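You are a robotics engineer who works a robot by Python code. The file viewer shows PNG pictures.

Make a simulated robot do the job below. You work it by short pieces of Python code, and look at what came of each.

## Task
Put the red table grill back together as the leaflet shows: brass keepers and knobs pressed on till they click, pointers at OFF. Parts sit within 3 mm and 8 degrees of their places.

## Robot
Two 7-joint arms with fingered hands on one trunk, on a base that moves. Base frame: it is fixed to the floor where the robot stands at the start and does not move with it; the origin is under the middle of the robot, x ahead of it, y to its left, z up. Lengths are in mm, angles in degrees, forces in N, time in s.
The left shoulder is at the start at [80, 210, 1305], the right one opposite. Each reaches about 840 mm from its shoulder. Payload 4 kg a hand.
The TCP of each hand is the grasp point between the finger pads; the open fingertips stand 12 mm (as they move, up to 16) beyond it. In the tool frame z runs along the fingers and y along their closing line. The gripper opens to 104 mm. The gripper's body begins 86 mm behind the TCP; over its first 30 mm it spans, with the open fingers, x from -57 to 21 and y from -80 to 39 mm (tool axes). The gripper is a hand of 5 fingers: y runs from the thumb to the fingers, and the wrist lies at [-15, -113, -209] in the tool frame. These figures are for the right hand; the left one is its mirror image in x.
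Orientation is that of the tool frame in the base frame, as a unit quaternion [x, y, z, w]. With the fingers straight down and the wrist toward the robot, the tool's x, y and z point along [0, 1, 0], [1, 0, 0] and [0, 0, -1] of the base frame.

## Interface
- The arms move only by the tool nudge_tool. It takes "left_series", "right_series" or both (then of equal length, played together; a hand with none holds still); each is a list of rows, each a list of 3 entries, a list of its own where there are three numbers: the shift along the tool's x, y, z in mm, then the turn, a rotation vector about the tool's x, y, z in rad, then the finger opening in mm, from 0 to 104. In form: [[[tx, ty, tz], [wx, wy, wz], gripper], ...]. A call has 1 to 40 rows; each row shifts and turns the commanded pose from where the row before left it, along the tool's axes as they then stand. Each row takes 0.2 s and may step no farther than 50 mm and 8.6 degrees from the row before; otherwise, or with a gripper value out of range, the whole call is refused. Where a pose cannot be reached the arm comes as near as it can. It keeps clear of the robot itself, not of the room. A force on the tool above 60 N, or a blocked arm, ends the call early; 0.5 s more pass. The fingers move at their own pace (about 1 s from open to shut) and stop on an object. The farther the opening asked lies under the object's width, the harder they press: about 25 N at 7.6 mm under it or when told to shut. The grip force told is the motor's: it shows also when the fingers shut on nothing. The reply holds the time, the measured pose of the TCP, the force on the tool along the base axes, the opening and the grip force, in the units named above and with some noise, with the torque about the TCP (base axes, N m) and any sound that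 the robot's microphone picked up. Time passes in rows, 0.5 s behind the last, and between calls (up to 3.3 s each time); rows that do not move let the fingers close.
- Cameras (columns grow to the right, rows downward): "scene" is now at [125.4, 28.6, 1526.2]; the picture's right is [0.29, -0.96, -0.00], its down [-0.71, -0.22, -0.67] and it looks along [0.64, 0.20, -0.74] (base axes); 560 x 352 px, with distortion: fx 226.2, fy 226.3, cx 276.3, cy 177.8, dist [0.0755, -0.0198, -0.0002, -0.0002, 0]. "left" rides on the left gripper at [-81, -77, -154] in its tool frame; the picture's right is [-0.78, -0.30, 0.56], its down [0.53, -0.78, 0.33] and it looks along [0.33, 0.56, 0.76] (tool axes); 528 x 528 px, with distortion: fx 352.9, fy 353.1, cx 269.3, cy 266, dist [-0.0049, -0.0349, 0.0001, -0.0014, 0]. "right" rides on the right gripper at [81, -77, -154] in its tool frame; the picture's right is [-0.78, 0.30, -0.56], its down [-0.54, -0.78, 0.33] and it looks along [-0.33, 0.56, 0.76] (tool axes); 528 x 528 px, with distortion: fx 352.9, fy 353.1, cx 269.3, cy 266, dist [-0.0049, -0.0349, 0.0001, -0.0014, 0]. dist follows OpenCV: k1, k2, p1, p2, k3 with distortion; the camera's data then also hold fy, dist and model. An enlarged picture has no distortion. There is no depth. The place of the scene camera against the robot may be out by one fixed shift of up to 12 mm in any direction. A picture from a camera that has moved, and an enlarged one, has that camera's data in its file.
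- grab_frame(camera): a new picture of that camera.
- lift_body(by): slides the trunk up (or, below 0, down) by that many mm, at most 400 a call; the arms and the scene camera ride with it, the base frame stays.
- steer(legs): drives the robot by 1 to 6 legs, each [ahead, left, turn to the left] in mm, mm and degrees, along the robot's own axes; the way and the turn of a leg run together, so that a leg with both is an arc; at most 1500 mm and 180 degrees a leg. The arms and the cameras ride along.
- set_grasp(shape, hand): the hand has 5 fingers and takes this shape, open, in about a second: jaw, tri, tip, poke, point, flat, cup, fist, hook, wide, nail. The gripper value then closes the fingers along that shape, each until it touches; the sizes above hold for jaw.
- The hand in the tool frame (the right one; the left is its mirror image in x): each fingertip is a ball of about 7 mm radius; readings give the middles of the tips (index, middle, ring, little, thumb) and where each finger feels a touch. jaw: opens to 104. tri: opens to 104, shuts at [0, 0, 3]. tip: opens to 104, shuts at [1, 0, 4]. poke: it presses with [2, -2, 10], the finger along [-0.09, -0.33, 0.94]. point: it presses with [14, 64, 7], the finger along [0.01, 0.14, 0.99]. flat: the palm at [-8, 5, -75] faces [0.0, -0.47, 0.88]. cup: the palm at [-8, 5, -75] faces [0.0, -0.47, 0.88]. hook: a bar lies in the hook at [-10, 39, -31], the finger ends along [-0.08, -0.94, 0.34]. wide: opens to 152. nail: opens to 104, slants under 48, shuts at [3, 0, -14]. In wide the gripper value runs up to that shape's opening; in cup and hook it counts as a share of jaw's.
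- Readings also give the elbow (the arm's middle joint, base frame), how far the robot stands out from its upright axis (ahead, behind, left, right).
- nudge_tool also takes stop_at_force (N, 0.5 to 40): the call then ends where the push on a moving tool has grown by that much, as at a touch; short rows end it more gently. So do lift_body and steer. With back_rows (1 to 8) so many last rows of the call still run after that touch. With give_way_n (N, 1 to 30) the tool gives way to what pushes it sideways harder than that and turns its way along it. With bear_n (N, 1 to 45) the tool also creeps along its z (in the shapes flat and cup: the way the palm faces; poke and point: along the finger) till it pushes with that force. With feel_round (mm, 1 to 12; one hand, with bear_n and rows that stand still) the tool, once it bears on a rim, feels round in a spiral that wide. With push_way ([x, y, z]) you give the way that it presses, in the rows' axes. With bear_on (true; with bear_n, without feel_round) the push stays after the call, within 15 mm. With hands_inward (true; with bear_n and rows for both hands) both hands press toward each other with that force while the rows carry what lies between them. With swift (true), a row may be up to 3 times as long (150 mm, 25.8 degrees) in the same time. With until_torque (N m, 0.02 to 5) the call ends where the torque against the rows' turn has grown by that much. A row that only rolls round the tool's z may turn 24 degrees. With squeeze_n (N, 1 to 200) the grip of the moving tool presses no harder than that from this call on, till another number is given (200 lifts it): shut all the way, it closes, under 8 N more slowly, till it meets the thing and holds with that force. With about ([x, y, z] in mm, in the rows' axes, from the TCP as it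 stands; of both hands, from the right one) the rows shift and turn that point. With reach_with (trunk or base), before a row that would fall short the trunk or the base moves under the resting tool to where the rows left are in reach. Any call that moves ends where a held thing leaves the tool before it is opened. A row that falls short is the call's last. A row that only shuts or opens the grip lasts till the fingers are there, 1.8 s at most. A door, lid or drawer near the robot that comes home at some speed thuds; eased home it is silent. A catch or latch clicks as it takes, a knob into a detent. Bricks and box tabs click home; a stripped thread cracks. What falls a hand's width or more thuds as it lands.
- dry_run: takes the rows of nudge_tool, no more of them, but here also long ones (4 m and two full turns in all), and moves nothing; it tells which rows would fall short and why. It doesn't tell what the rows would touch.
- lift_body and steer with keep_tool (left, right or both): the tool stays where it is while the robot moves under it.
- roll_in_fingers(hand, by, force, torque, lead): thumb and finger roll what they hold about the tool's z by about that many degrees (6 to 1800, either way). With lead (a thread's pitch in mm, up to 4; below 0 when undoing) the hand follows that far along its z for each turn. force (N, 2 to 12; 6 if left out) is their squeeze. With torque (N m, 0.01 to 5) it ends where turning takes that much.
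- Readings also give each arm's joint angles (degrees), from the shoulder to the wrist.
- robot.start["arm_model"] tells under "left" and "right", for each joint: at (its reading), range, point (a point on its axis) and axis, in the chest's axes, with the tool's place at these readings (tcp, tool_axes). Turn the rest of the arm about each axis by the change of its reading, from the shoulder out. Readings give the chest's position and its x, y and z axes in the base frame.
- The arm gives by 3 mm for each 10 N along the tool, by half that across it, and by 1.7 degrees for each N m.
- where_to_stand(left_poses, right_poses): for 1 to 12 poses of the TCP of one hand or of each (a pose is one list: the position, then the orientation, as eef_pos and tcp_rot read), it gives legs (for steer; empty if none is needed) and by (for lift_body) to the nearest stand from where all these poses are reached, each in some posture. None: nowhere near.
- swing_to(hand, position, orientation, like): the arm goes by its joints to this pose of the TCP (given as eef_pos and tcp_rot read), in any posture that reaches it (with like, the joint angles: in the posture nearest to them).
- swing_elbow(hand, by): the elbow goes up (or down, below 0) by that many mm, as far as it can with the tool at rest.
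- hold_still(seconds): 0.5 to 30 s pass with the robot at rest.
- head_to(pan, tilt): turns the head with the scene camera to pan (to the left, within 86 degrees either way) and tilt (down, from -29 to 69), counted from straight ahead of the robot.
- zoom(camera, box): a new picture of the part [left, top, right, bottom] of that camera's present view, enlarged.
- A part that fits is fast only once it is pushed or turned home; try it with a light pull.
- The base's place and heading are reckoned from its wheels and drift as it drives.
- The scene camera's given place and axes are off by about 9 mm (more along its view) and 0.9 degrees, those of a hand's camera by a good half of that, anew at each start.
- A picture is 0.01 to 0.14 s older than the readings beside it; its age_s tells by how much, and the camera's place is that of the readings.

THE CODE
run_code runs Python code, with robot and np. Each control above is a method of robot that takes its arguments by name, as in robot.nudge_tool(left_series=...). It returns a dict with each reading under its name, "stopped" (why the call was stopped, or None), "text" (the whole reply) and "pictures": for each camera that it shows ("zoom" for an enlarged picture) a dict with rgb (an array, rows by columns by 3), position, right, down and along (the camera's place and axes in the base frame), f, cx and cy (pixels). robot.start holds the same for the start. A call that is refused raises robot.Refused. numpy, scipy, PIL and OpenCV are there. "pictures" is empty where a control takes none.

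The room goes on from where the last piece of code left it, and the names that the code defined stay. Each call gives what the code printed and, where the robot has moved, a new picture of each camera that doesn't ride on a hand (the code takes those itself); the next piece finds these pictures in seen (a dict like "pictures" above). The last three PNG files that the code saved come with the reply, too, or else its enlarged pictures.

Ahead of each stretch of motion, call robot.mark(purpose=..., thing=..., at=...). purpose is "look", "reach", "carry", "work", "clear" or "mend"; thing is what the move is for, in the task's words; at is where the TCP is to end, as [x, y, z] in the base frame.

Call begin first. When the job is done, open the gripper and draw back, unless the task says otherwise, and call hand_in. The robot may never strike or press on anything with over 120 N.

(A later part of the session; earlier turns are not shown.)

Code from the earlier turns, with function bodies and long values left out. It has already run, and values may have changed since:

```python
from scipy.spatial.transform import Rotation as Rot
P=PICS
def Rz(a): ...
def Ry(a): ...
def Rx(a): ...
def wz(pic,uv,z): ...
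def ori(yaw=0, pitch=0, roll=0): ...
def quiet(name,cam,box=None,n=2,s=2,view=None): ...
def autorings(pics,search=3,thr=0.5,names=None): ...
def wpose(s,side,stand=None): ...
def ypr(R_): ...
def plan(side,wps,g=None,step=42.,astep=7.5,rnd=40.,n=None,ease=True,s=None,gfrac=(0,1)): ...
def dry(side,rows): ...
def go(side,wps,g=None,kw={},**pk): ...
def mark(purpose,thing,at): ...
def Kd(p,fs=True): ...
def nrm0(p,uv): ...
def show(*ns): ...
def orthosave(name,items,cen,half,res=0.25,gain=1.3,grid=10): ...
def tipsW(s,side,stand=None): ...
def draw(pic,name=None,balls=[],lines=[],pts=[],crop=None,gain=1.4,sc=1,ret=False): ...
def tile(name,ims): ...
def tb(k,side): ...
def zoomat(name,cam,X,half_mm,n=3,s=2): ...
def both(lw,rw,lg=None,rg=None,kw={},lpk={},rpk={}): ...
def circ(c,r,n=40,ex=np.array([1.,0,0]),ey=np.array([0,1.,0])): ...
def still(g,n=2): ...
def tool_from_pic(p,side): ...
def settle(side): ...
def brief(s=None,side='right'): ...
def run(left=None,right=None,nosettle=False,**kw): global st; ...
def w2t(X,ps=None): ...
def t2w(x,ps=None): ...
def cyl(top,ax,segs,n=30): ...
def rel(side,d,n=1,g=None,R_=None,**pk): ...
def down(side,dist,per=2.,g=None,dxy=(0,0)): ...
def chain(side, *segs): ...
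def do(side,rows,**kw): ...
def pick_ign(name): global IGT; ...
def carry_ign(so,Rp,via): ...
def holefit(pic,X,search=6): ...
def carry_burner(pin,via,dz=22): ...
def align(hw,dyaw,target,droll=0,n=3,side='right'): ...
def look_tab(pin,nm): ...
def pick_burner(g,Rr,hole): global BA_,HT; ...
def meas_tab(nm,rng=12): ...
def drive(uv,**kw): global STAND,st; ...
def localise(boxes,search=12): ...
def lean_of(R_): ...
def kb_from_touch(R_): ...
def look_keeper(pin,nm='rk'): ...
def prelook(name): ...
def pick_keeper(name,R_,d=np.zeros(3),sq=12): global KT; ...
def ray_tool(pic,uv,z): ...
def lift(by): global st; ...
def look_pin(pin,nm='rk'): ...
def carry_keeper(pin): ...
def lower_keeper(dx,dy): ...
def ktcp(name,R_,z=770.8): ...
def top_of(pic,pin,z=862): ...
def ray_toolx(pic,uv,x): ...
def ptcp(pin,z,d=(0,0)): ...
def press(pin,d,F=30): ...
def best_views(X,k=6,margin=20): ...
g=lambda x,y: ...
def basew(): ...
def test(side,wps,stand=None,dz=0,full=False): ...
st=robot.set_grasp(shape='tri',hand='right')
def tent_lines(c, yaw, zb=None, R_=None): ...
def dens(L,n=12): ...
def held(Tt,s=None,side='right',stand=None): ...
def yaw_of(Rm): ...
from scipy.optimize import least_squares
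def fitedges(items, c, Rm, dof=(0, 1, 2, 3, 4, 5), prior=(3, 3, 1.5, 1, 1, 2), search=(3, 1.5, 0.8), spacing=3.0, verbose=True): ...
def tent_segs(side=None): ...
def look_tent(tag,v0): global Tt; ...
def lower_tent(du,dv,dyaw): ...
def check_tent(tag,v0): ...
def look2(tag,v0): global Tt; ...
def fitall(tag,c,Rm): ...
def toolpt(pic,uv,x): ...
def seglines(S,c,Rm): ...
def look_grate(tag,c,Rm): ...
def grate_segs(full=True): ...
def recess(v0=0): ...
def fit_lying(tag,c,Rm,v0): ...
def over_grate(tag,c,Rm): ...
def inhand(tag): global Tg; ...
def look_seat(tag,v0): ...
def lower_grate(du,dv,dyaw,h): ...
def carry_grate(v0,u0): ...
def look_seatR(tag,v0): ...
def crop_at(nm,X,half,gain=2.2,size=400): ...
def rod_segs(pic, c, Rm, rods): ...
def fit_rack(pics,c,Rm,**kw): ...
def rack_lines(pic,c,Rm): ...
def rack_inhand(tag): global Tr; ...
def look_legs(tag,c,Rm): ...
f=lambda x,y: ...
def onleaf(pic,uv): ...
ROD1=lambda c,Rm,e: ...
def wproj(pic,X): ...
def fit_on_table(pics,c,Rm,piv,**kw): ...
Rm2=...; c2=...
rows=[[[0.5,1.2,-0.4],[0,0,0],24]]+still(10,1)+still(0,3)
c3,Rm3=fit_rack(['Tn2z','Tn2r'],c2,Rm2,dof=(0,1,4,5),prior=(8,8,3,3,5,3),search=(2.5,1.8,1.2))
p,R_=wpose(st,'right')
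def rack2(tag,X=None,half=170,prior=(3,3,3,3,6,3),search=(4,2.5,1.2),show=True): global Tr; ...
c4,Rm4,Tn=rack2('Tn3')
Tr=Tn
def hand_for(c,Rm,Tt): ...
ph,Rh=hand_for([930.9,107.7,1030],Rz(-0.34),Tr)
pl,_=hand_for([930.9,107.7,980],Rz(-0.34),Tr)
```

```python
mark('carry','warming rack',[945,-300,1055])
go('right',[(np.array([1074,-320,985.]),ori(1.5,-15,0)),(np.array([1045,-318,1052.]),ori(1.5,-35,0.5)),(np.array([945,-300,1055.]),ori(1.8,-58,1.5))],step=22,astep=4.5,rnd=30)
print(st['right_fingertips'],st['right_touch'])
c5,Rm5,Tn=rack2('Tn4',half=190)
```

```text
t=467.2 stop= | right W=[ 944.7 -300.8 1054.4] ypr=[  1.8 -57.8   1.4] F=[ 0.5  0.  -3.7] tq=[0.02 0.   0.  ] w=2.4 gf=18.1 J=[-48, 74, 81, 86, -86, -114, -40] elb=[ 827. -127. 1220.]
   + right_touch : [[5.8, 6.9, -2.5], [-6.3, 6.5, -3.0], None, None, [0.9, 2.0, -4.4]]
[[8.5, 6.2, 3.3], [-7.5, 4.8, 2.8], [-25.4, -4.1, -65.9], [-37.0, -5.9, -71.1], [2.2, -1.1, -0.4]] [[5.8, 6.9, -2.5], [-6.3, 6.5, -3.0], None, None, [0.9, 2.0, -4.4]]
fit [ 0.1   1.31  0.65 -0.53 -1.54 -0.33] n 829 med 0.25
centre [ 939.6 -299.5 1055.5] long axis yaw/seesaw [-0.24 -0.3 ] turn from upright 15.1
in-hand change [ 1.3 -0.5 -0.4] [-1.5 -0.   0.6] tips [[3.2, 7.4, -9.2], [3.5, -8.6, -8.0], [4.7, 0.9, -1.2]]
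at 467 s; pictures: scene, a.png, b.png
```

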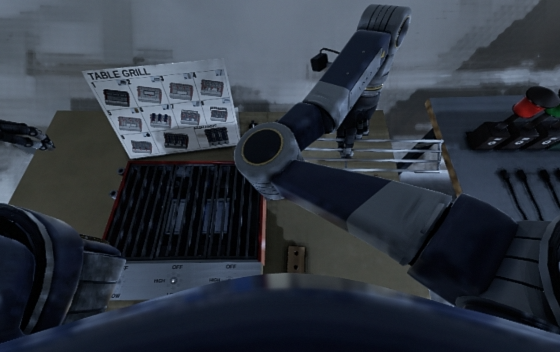

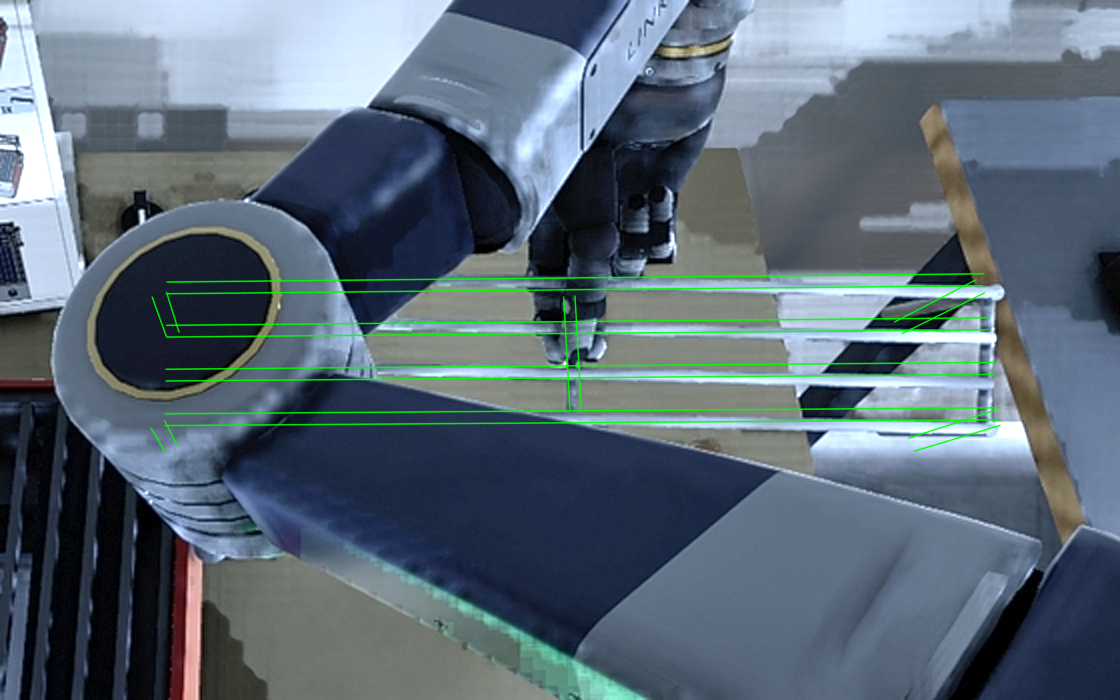

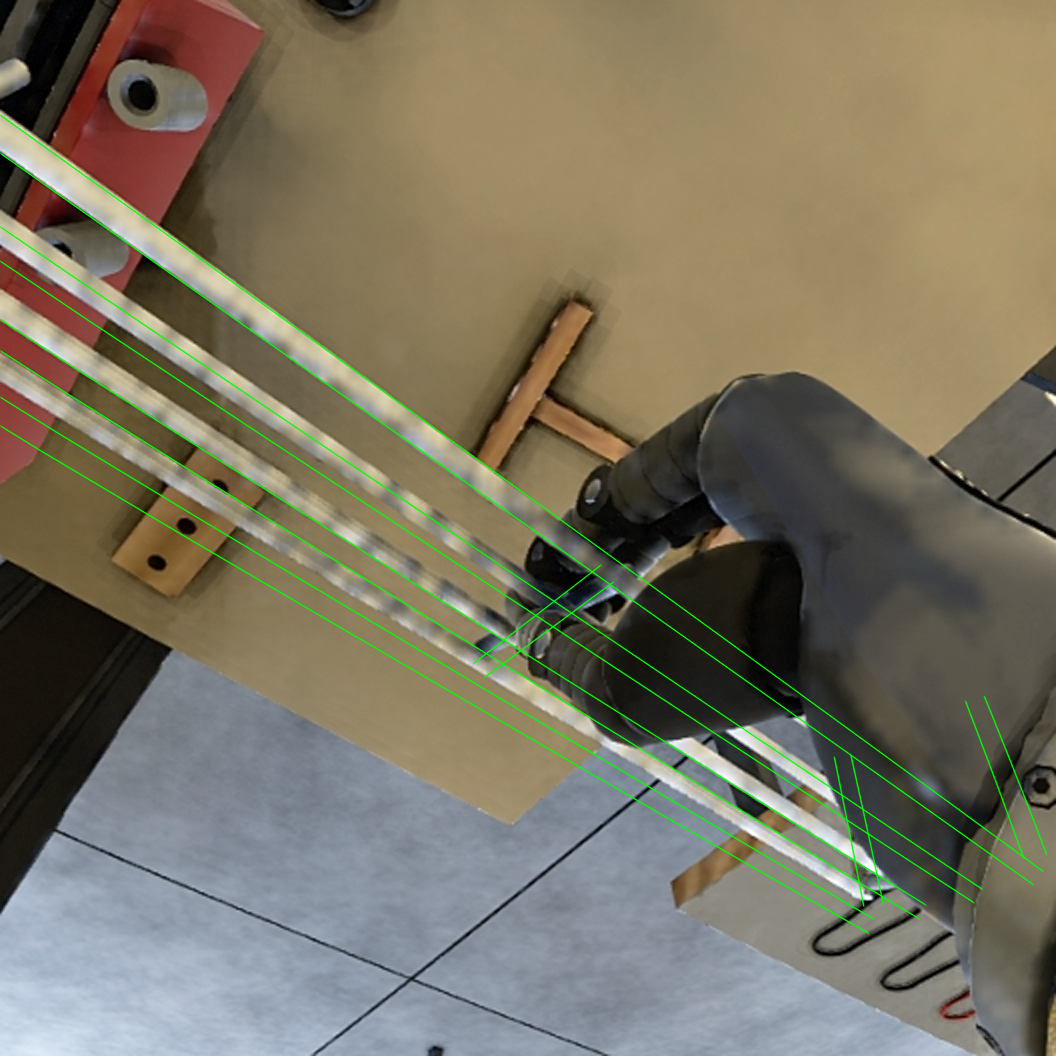

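```python
c,Rm=held(Tr); piv=np.array([11.67,0,-2.])
best=[]
for a in (10,14,18,22):
    R1=Rz(-1.5)@Rm@Ry(-a); c1_=c+Rm@piv-R1@piv
    cc,RR=fit_rack(['Tn4z','Tn4r'],c1_,R1,prior=(3,3,3,3,6,3),search=(3,2,1.2))
    print(a,cc.round(1),np.degrees([np.arctan2(-RR[0,1],RR[1,1]),np.arcsin(RR[2,1]),np.arctan2(RR[2,0],RR[2,2])]).round(1)); best.append((cc,RR))
c5,Rm5=best[1]
print(((tipsW(st,'right')-c5)@Rm5)[[0,1,4]].round(1).tolist())
draw('Tn4z','a',lines=rack_lines('Tn4z',c5,Rm5),gain=2.0); draw('Tn4r','b',lines=rack_lines('Tn4r',c5,Rm5),gain=1.2)
```

```text
fit [ 0.24 -0.17  0.03  0.06 -1.39 -0.61] n 1105 med 0.35
10 [ 940.1 -300.7 1052.8] [-2.   0.3 24.9]
fit [ 1.33 -1.23 -1.44  1.31  1.59  0.11] n 1475 med 0.14
14 [ 941.4 -301.8 1050.6] [-1.3  1.5 25.9]
fit [ 1.04 -1.26 -0.67  1.4   5.59  0.16] n 1476 med 0.14
18 [ 941.4 -301.8 1050.6] [-1.3  1.5 25.9]
fit [ 0.5  -2.12 -0.74  0.63  0.45 -0.32] n 1144 med 0.31
22 [ 941.2 -302.7 1049.7] [-1.7  0.8 35.1]
[[1.7, 9.5, -4.6], [2.7, -6.4, -3.2], [4.8, 3.3, 3.1]]
at 467 s; pictures: a.png, b.png
```

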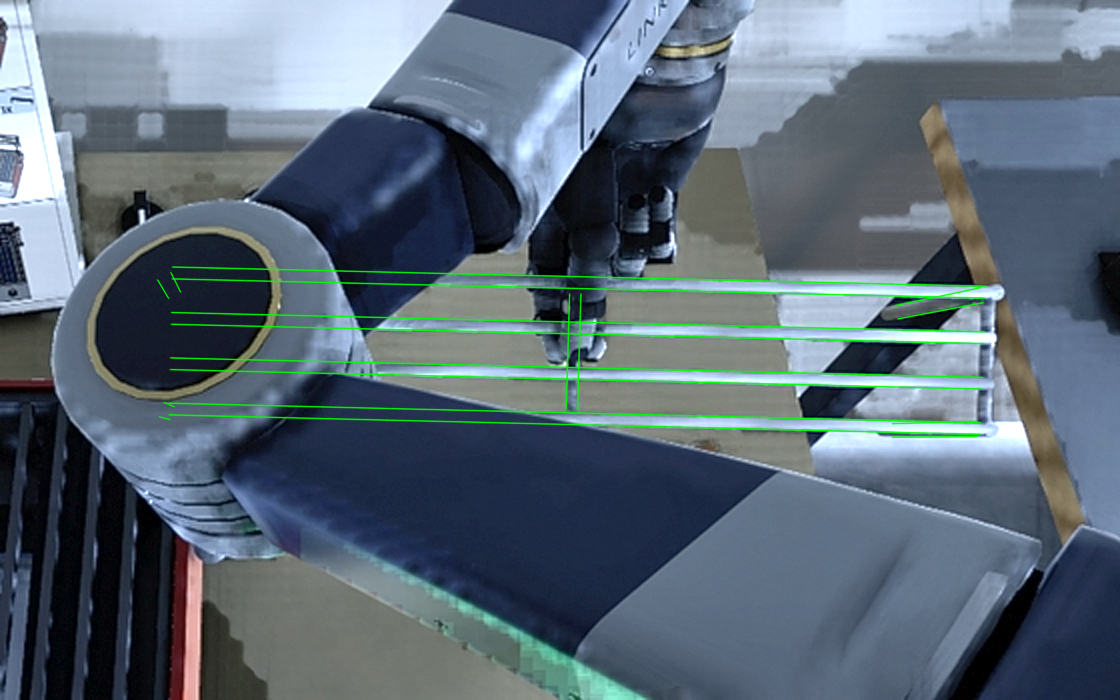

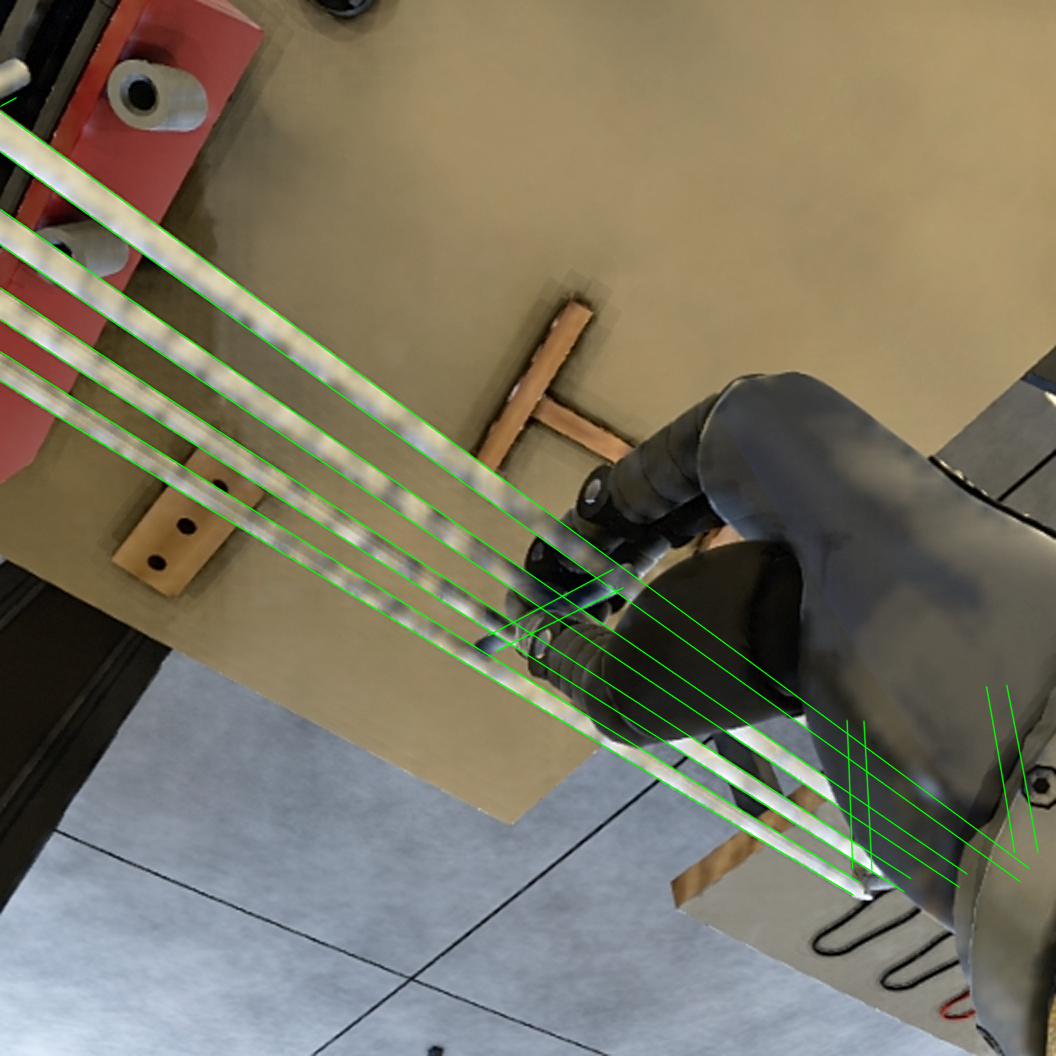

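```python
p,R_=wpose(st,'right'); Tr=(R_.T@(c5-p),R_.T@Rm5)
print('knob C right edge',wz('Tn3z',(153,505),772),'far edge',wz('Tn3z',(116,472),774))
print('knob C in Tn4r',wz('Tn4r',(345,17),763),wz('Tn4r',(310,0),763),wz('Tn4r',(376,0),763))
print('table edge',wz('Tn3z',(940,78),760.5),wz('Tn3z',(1083,698),760.5),wz('Tn4r',(512,823),760.5),wz('Tn4r',(1055,345),760.5))
print('H',wz('Tn4r',(577,300),771),wz('Tn3z',(527,596),771),wz('Tn1z',(968,512),771))
print('sleeve outer',wz('Tn4r',(141,94),924.7),wz('Tn4r',(170,100),924.7))
draw('Tn3z','a',lines=[circ(np.array([1036,-101,761.]),20.5),circ(np.array([1036,-101,774.]),20.5)],crop=(0,380,300,620),sc=3,gain=2.2)
```

```text
knob C right edge [1044.25 -121.15  772.  ] far edge [1062.24 -102.32  774.  ]
knob C in Tn4r [1028.19 -112.16  763.  ] [1023.32  -93.72  763.  ] [1044.69 -120.56  763.  ]
table edge [1322.21 -573.82  760.5 ] [ 941.75 -568.15  760.5 ] [ 593.25 -565.55  760.5 ] [1176.39 -571.17  760.5 ]
H [ 994.91 -300.23  771.  ] [ 992.9  -304.79  771.  ] [1018.62 -483.28  771.  ]
sleeve outer [ 966.1  -105.84  924.7 ] [ 970.64 -114.86  924.7 ]
at 467 s; pictures: a.png
```

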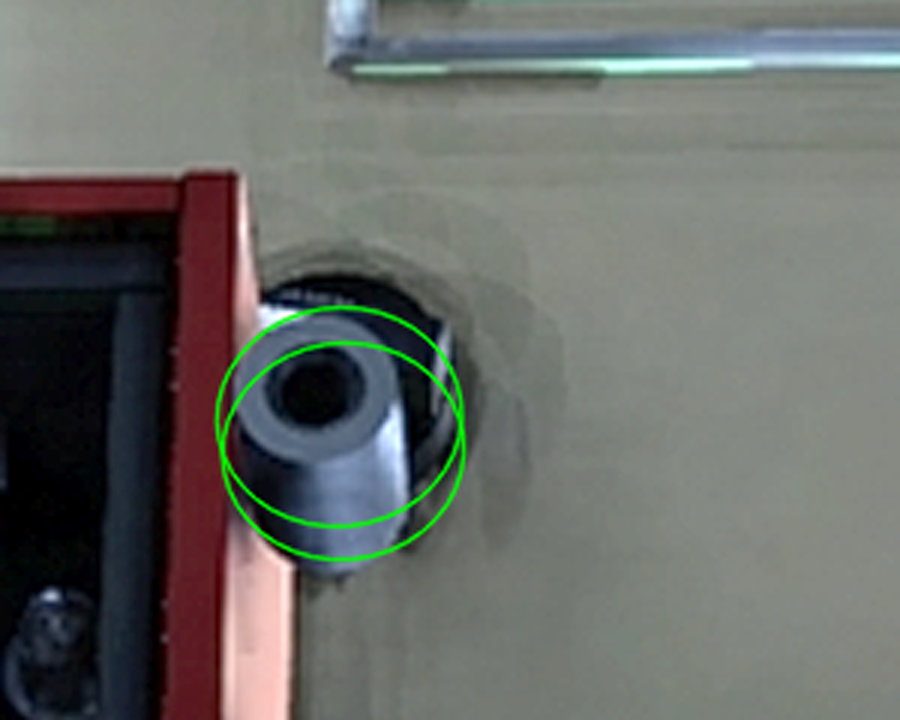

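```python
Rd=Rz(-6)@Ry(-26); tipc=np.array([1050,-334,762.]); cd=tipc-Rd@np.array([-35,0,-92.])
ph,Rh=hand_for(cd,Rd,Tr); print(ph,ypr(Rh))
print(test('right',[(ph+[0,0,190],Rh),(ph,Rh),(ph+Rz(-6)@np.array([31,0,-6]),Rh),(ph+Rz(-6)@np.array([46,0,2]),Rh)]))
mark('mend','warming rack',ph)
go('right',[(ph+[6,0,185],Rh),(ph+[0,0,22],Rh)],step=24,astep=4,rnd=25)
print(st['right_fingertips'])
c6,Rm6,Tn=rack2('Tn5',half=190,prior=(3,3,3,3,8,3))
print([(c6+Rm6@np.array([-35,e,-92.])).round(1) for e in (214,-214)])
```

```text
[1044.6 -332.3  863.8] [ -5.23 -57.71  -1.42]
every row is in reach
t=470.2 stop= | right W=[1043.9 -331.2  887. ] ypr=[ -5.2 -58.1  -1.6] F=[-0.1  0.3 -4.3] tq=[-0.    0.02  0.03] w=0.0 gf=17.4 J=[-23, 68, 95, 41, -85, -90, -16] elb=[ 903. -228. 1192.]
   + right_touch : [[8.7, 8.1, -12.2], [-5.4, 5.6, -1.8], None, None, [1.2, 1.6, -2.9]]
[[8.4, 3.8, 2.8], [-9.3, 2.4, 2.1], [-25.4, -4.1, -65.9], [-37.0, -5.9, -71.1], [0.9, 1.7, -1.5]]
fit [-1.23  1.69 -2.05 -0.29 -3.01  0.01] n 393 med 0.3
centre [1039.3 -330.3  881.2] long axis yaw/seesaw [-5.82 -0.11] turn from upright 28.7
in-hand change [1.6 1.  2.2] [-3.  -0.   0.1] tips [[4.1, 7.9, -1.1], [5.3, -9.8, 0.2], [8.5, 0.5, 1.2]]
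[array([1074.3, -118.9,  783.3]), array([1030.9, -544.7,  784.1])]
at 470 s; pictures: scene, a.png, b.png
```

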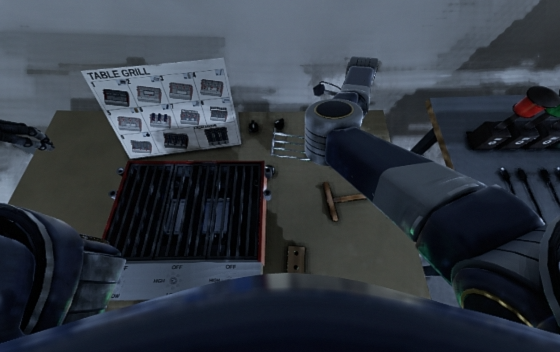

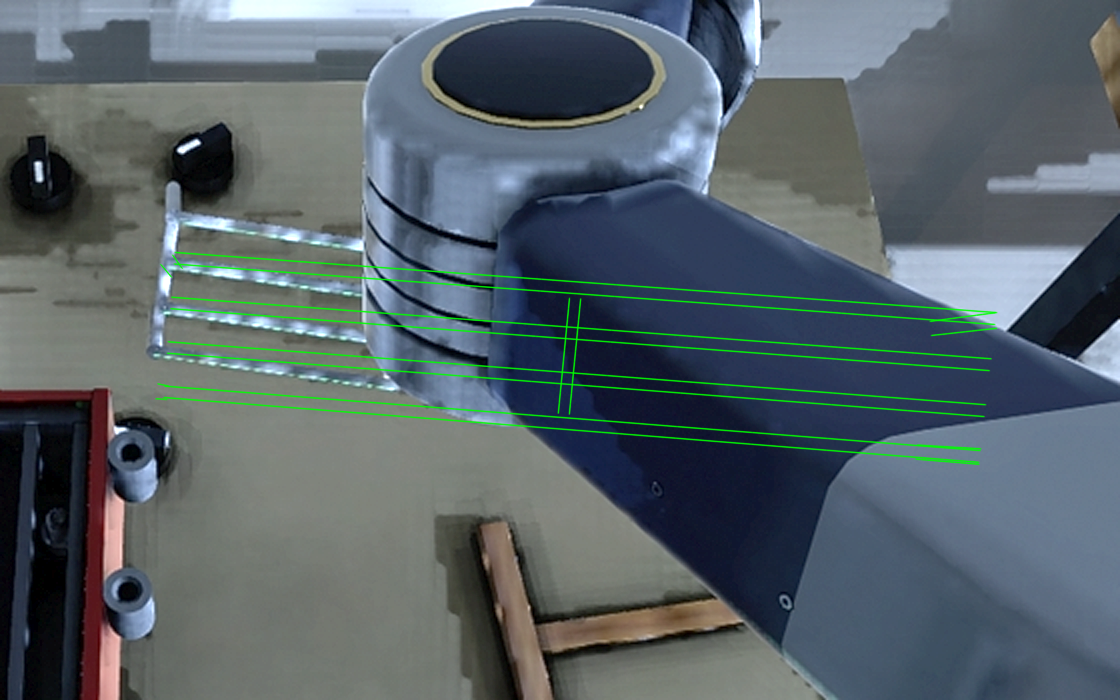

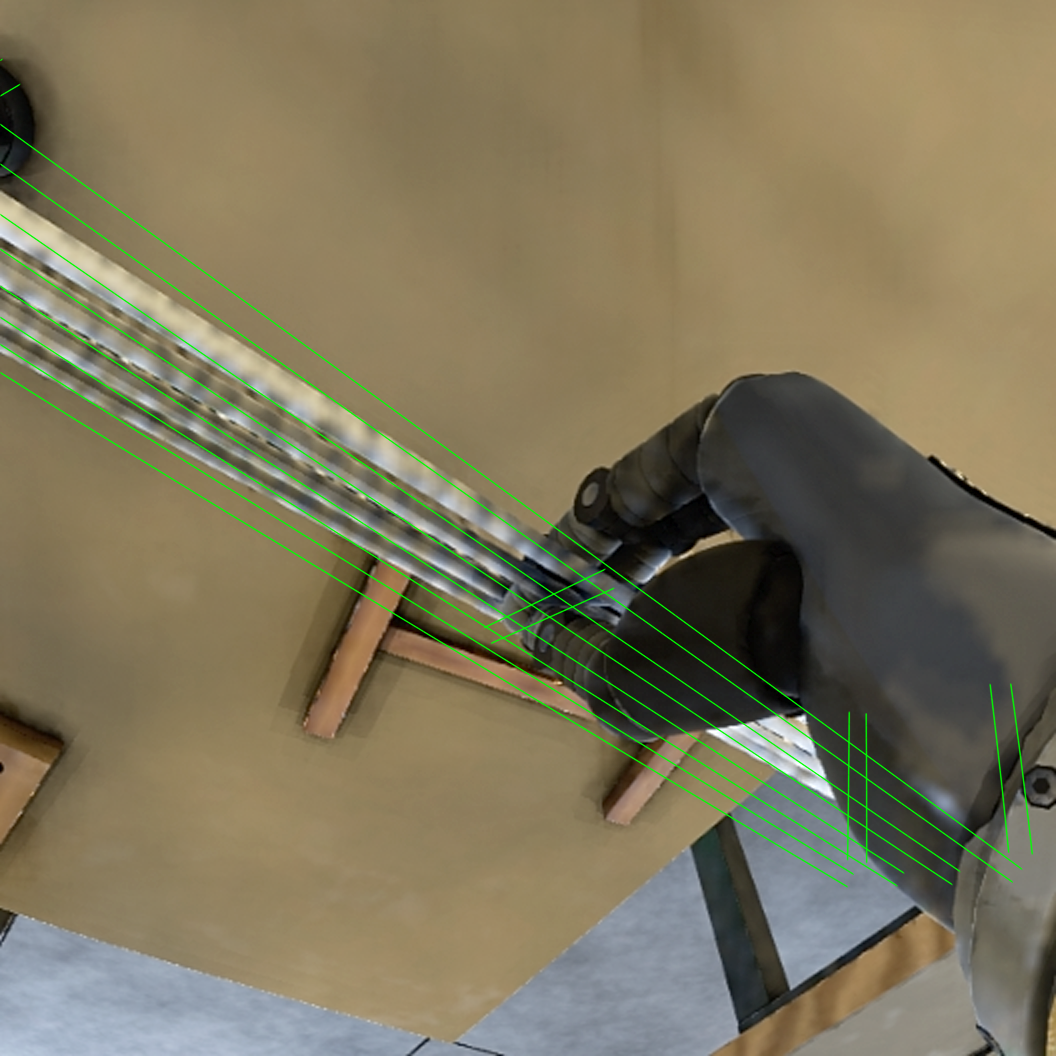

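```python
c,Rm=held(Tr)
def ang(RR): return np.degrees([np.arctan2(-RR[0,1],RR[1,1]),np.arcsin(RR[2,1]),np.arctan2(RR[2,0],RR[2,2])]).round(1)
# hand-picked features: left end corners and far leg tip in the scene zoom, rod lines in the hand camera
def resid(x):
    RR=Rz(x[3])@Rx(x[4])@Ry(-x[5]); cc=x[:3]; r=[]
    for X,uv in [((35,214,-2),(174,216)),((-35,214,-2),(153,352)),((35,214,-89),(173,188))]:
        r+=list(wproj('Tn5z',cc+RR@np.array(X,float))[0]-uv)
    def dl(pic,x_,uv):
        a,b_=wproj(pic,np.array([cc+RR@np.array([x_,e,-2.]) for e in (60,-60)])); d=(b_-a)/np.linalg.norm(b_-a); return d[0]*(uv[1]-a[1])-d[1]*(uv[0]-a[0])
    r+=[dl('Tn5z',35,(360,245)),dl('Tn5z',-35,(390,385)),dl('Tn5r',35,(0,213))/2,dl('Tn5r',35,(450,512))/2,dl('Tn5r',-35,(0,338))/2,dl('Tn5r',-35,(480,608))/2]
    r+=list((cc+RR@piv-(c+Rm@piv))/3)
    return np.array(r)
s=least_squares(resid,np.r_[c,-8,0,45]); print(s.x.round(1),s.fun.round(1))
c6,Rm6=fit_rack(['Tn5z','Tn5r'],s.x[:3],Rz(s.x[3])@Rx(s.x[4])@Ry(-s.x[5]),prior=(3,3,3,3,6,3),search=(2,1.2))
print(c6,ang(Rm6),[(c6+Rm6@np.array([-35,e,-92.])).round(1) for e in (214,-214)])
print(((tipsW(st,'right')-c6)@Rm6)[[0,1,4]].round(1).tolist())
draw('Tn5z','a',lines=rack_lines('Tn5z',c6,Rm6),gain=2.0); draw('Tn5r','b',lines=rack_lines('Tn5r',c6,Rm6),gain=1.2)
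```

```text
[1043.5 -331.   882.2   -6.5    6.7   45.6] [-1.8  0.4 -0.4 -1.9  2.5  1.  -0.2 -0.5 -2.3  2.8  0.6 -0.3  0.4  0.1  0.9]
fit [ 0.46  0.36  0.3  -0.3   0.24 -0.05] n 753 med 0.26
[1043.97 -330.64  882.46] [-6.6  6.4 45.4] [array([1110.2, -114.2,  817.2]), array([1061.5, -536.8,  769.8])]
[[-1.3, 7.7, -0.3], [1.8, -9.7, 1.9], [4.2, 0.9, 1.1]]
at 470 s; pictures: a.png, b.png
```

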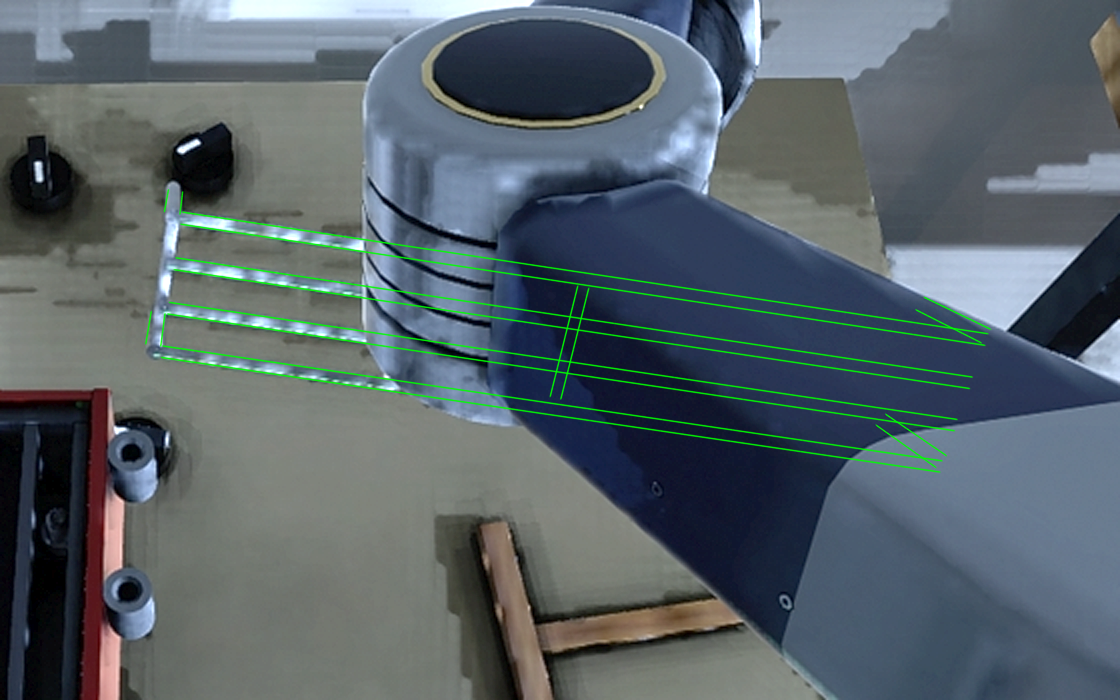

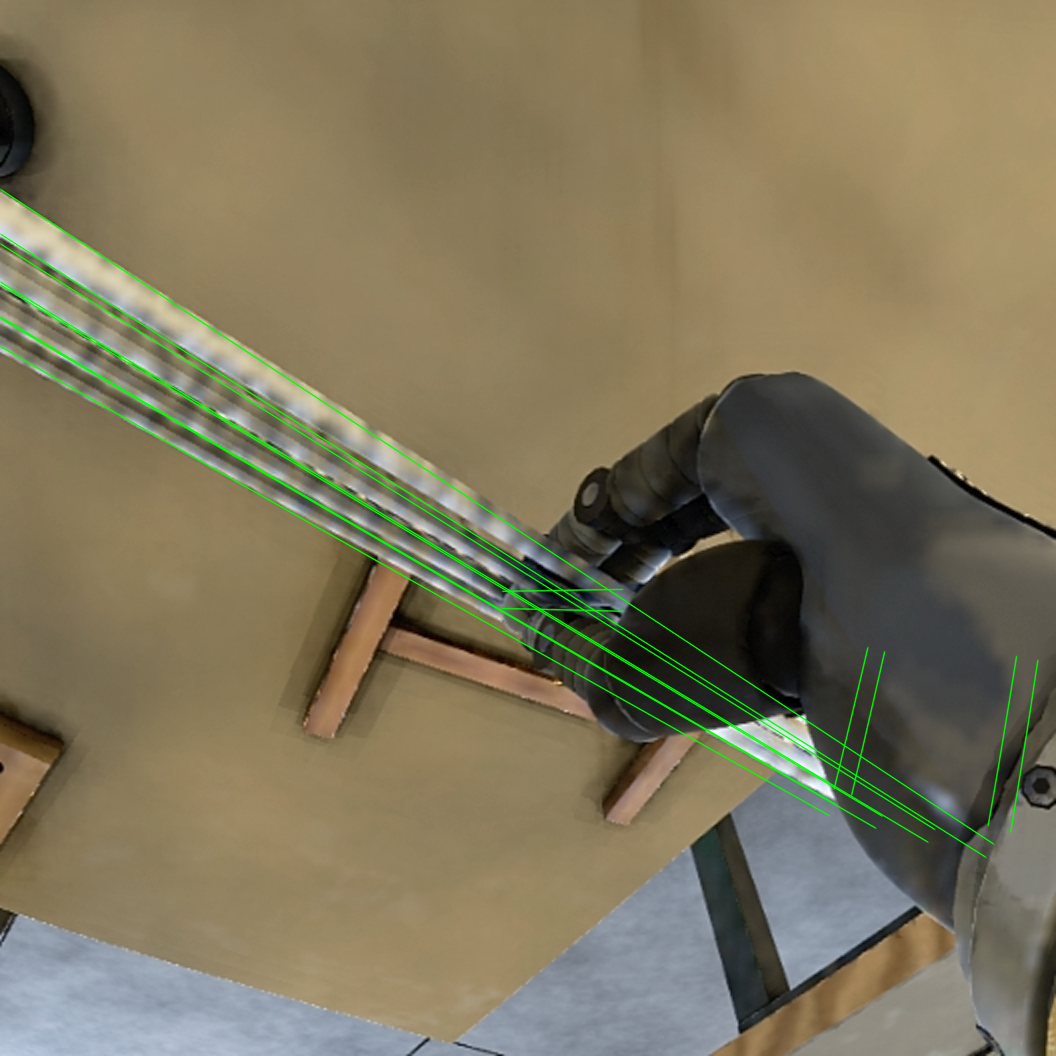

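```python
p,R_=wpose(st,'right'); Rh=Rx(-3)@R_
go('right',[(p+[-22,-3,2],Rx(-1)@R_),(p+[-42,-5,-6],Rh),(p+[-42,-5,-24],Rh)],step=10,astep=2,rnd=8)
run(right=down('right',12,per=2),stop_at_force=3.0)
print(st['right_fingertips'],st['right_touch'])
p,R_=wpose(st,'right'); Rg_=Rz(-6.6)@Ry(-44); cg=p+(c6-wpose(P['Tn5r']['st'],'right')[0]); Tr=(R_.T@(cg-p),R_.T@Rg_)
c7,Rm7,Tn=rack2('Tn6',half=190,prior=(3,3,3,3,8,3),search=(5,3,2,1.2))
print([(c7+Rm7@np.array([-35,e,-88.])).round(1) for e in (214,-214)])
```

```text
t=472.2 stop= | right W=[1002.5 -336.2  862.6] ypr=[ -9.9 -57.7  -6.9] F=[ 0.5 -0.4 -4. ] tq=[-0.06  0.06  0.05] w=0.0 gf=17.9 J=[-31, 63, 96, 52, -82, -87, -20] elb=[ 875. -201. 1170.]
   + right_touch : [[8.0, 7.0, -11.0], [-2.8, 13.3, -6.7], None, None, [2.2, 1.7, -2.8]]
t=473.9 stop= | right W=[1001.8 -335.7  847.8] ypr=[-10.  -57.6  -7.2] F=[-0.3 -0.  -3. ] tq=[-0.05  0.06  0.  ] w=0.0 gf=18.0 J=[-30, 62, 96, 50, -82, -86, -18] elb=[ 873. -202. 1169.]
   + right_touch : [[12.2, 6.4, -13.4], None, None, None, [0.9, 0.5, -6.2]]
[[10.1, 2.4, 1.7], [-8.2, -1.7, 0.8], [-25.4, -4.1, -65.9], [-37.0, -5.9, -71.1], [1.2, 1.2, -0.6]] [[12.2, 6.4, -13.4], None, None, None, [0.9, 0.5, -6.2]]
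fit [-0.09 -0.08 -5.75 -0.17 -3.97  0.89] n 573 med 0.36
centre [1001.7 -335.2  837.5] long axis yaw/seesaw [-5.71  0.26] turn from upright 48.0
in-hand change [0.3 4.8 3.1] [-4.  -0.5 -0.4] tips [[4.7, 9.4, 4.7], [8.0, -8.6, 8.9], [7.9, 0.8, 5.5]]
[array([1064.8, -126.1,  753.6]), array([1022.2, -551.9,  751.6])]
at 474 s; pictures: scene, a.png, b.png
```

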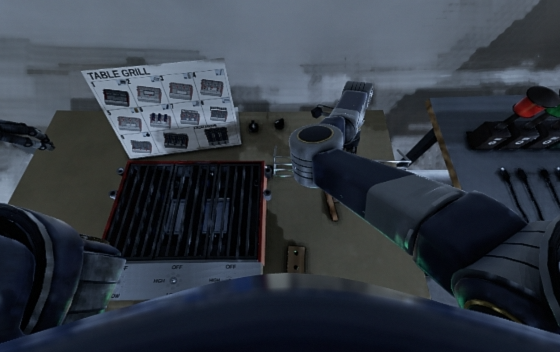

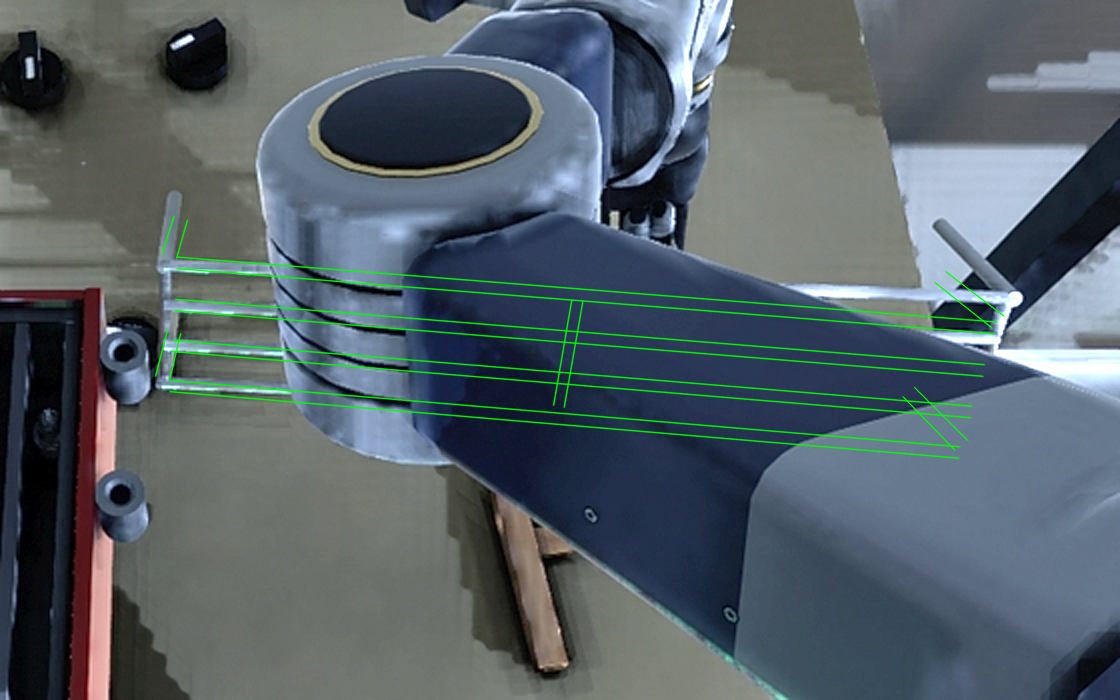

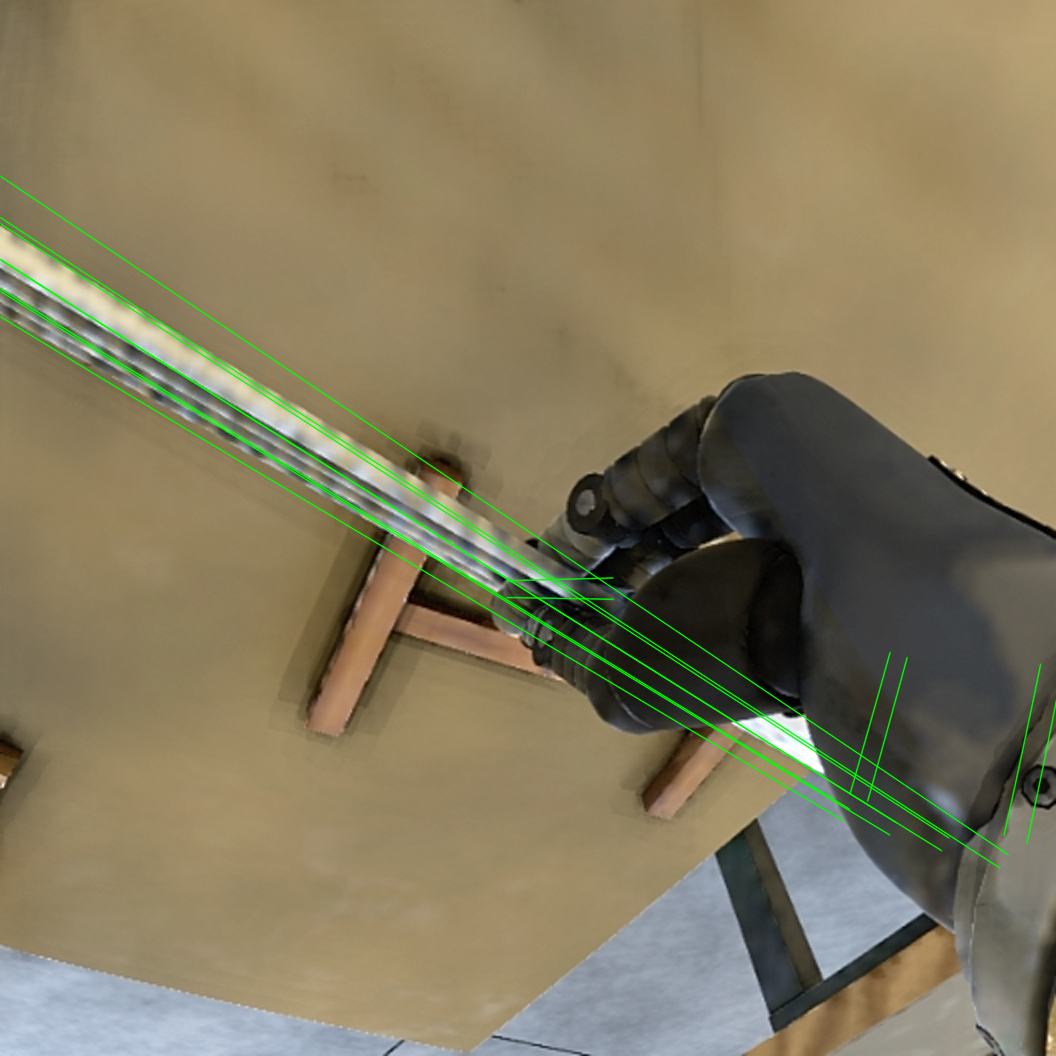

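```python
def handfit(pts,lines,x0,w=0):
    def resid(x):
        RR=Rz(x[3])@Rx(x[4])@Ry(-x[5]); cc=x[:3]; r=[]
        for pic,X,uv in pts: r+=list(wproj(pic,cc+RR@np.array(X,float))[0]-uv)
        for pic,x_,uv in lines:
            a,b_=wproj(pic,np.array([cc+RR@np.array([x_,e,-2.]) for e in (60,-60)])); d=(b_-a)/np.linalg.norm(b_-a); r.append((d[0]*(uv[1]-a[1])-d[1]*(uv[0]-a[0]))/2)
        r+=list((cc-np.array(x0[:3]))/10)
        return np.array(r)
    s=least_squares(resid,x0); print(s.x.round(1),s.fun.round(1)); return s.x[:3],Rz(s.x[3])@Rx(s.x[4])@Ry(-s.x[5])
c7,Rm7=handfit([('Tn6z',(35,214,-2),(164,266)),('Tn6z',(-35,214,-2),(162,388)),('Tn6z',(35,214,-89),(175,197)),('Tn6z',(35,-214,-2),(1015,299)),('Tn6z',(35,-214,-89),(940,225))],[('Tn6r',35,(0,248)),('Tn6r',35,(450,511))],np.r_[1002,-336,843,-3,0,55])
c7,Rm7=fit_rack(['Tn6z','Tn6r'],c7,Rm7,prior=(1,1,1,1,2,1),search=(1.5,1.2))
print(c7,ang(Rm7),[(c7+Rm7@np.array([-35,e,-88.])).round(1) for e in (214,-214)])
print(((tipsW(st,'right')-c7)@Rm7)[[0,1,4]].round(1).tolist())
p,R_=wpose(st,'right')
for nm,X in [('rod1',(35,0,-2)),('rod2',(11.67,0,-2)),('rod3',(-11.67,0,-2)),('cross',(0,0,-7))]: print(nm,(R_.T@(c7+Rm7@np.array(X,float)-p)).round(1))
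print((R_.T@Rm7).round(2))
draw('Tn6z','a',lines=rack_lines('Tn6z',c7,Rm7),gain=2.0); draw('Tn6r','b',lines=rack_lines('Tn6r',c7,Rm7),gain=1.2)
```

```text
[1007.7 -336.4  842.7   -3.    -0.    56.4] [ 0.7  1.3  1.7 -4.4 -0.7  2.4 -4.2 -1.1  2.8  0.7 -0.2 -1.3  0.6 -0.  -0. ]
fit [ 0.11  0.42  0.82  0.07  0.37 -0.1 ] n 834 med 0.21
[1007.86 -336.01  843.49] [-3.1  0.  56. ] [array([1072.8, -125.2,  765.3]), array([1049.5, -552.6,  765.3])]
[[-2.8, 9.9, 5.4], [0.5, -8.1, 9.7], [0.2, 1.1, 6.0]]
rod1 [ -1.2  -5.4 -35.6]
rod2 [ -0.1   4.  -14.3]
rod3 [ 1.  13.4  7. ]
cross [ 0.7 13.3 -5.7]
[[-0.05  1.   -0.05]
 [-0.4  -0.06 -0.91]
 [-0.91 -0.02  0.4 ]]
at 474 s; pictures: a.png, b.png
```

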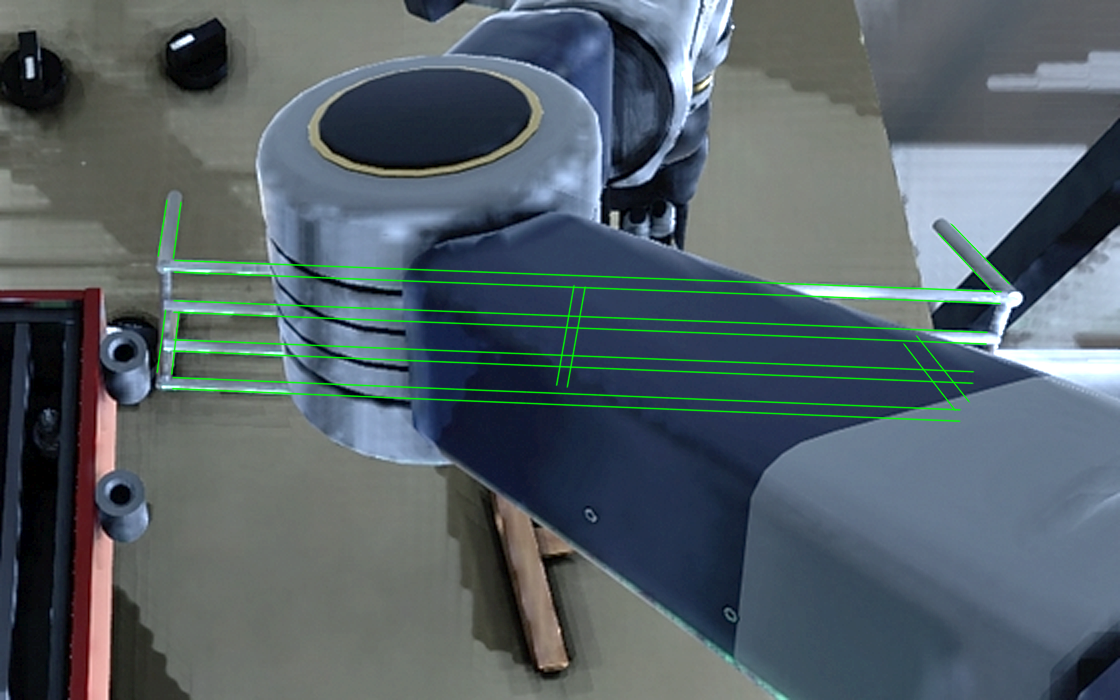

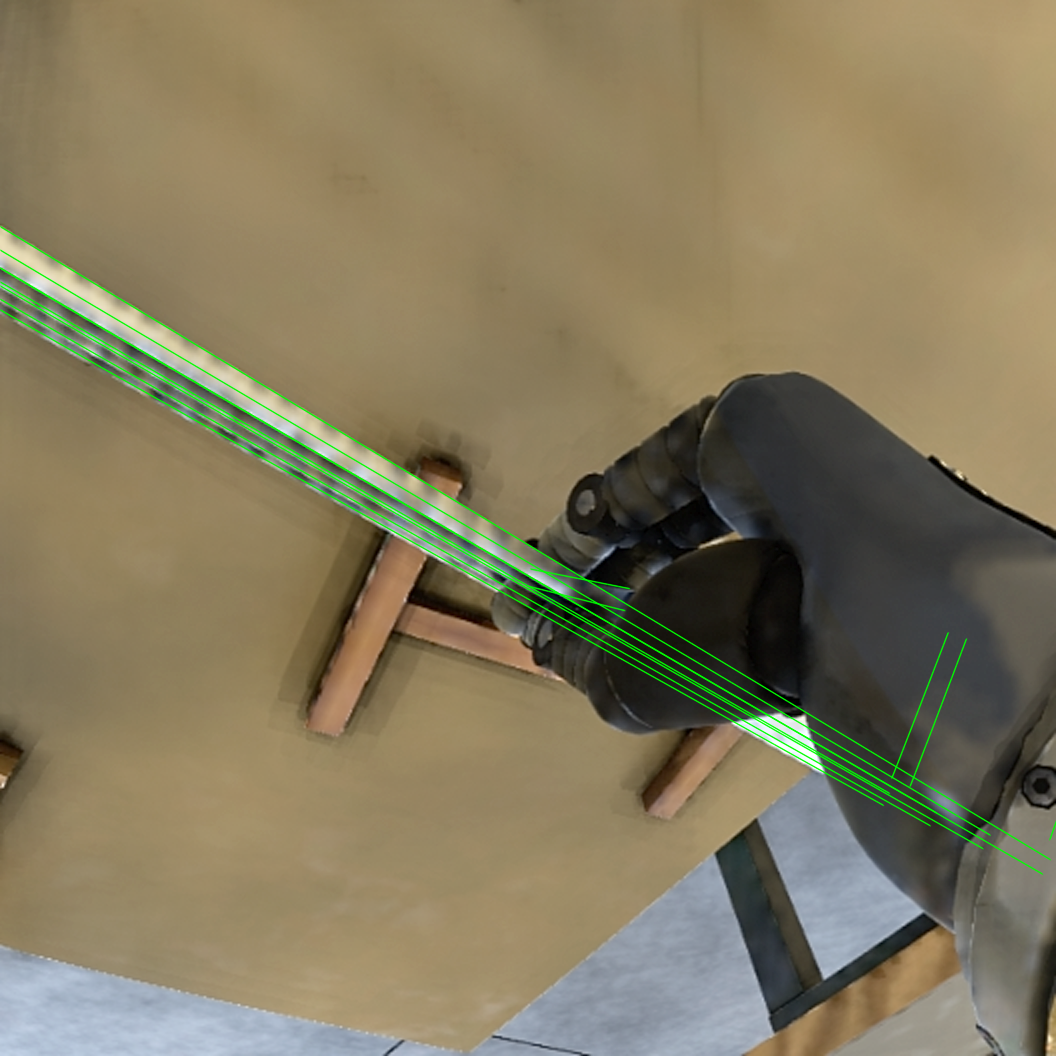

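```python
p0_,R_=wpose(st,'right'); dirv=Rz(-3.1)@np.array([1.,0,0])
def arcp(th,off=(7.3,0.9)):
    t=np.radians(th); return p0_+dirv*(46.7*np.cos(t)-86*np.sin(t)+45.2+off[0])+np.array([0,0,46.7*np.sin(t)+86*np.cos(t)-86.8+off[1]])
Rh=Rx(3)@R_
go('right',[(arcp(50,(4,1.5)),Rx(1)@R_),(arcp(44,(7,1.5)),Rx(2)@R_),(arcp(37),Rh),(arcp(30),Rh)],step=5,astep=2,rnd=4)
print(st['right_fingertips'],st['right_touch'])
p,R_=wpose(st,'right'); Rg_=Rz(-3.1)@Ry(-30); cg=np.array([1061.1,-338.9,765])-Rg_@np.array([-35,0,-88.]); Tr=(R_.T@(cg-p),R_.T@Rg_)
c8,Rm8,Tn=rack2('Tn7',half=190,prior=(3,3,3,3,8,3),search=(5,3,2,1.2))
print([(c8+Rm8@np.array([-35,e,-88.])).round(1) for e in (214,-214)])
```

```text
t=476.8 stop= | right W=[1052.1 -339.2  861.1] ypr=[ -5.4 -57.6  -1.6] F=[-0.2 -0.3 -2.6] tq=[-0.15  0.1  -0.04] w=0.0 gf=18.1 J=[-18, 66, 94, 33, -85, -87, -12] elb=[ 908. -251. 1182.]
   + right_touch : [[13.0, 7.2, -18.1], [-4.2, 9.3, -11.5], None, None, [0.7, 1.0, -7.9]]
[[11.0, 1.0, 3.1], [-9.4, -5.7, -1.6], [-25.4, -4.1, -65.9], [-37.0, -5.9, -71.1], [1.2, 4.0, -0.4]] [[13.0, 7.2, -18.1], [-4.2, 9.3, -11.5], None, None, [0.7, 1.0, -7.9]]
fit [ 0.02  1.1   1.63 -0.67  0.56 -0.02] n 369 med 0.29
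centre [1047.4 -337.1  860.3] long axis yaw/seesaw [-3.12 -0.7 ] turn from upright 29.5
in-hand change [ 1.1 -1.4 -0.8] [ 0.5 -0.4  0.6] tips [[1.6, 9.1, -3.0], [5.7, -11.2, 4.2], [5.2, -0.7, -5.7]]
[array([1071.8, -125.2,  763.9]), array([1048.6, -552.6,  769.1])]
at 477 s; pictures: scene, a.png, b.png
```

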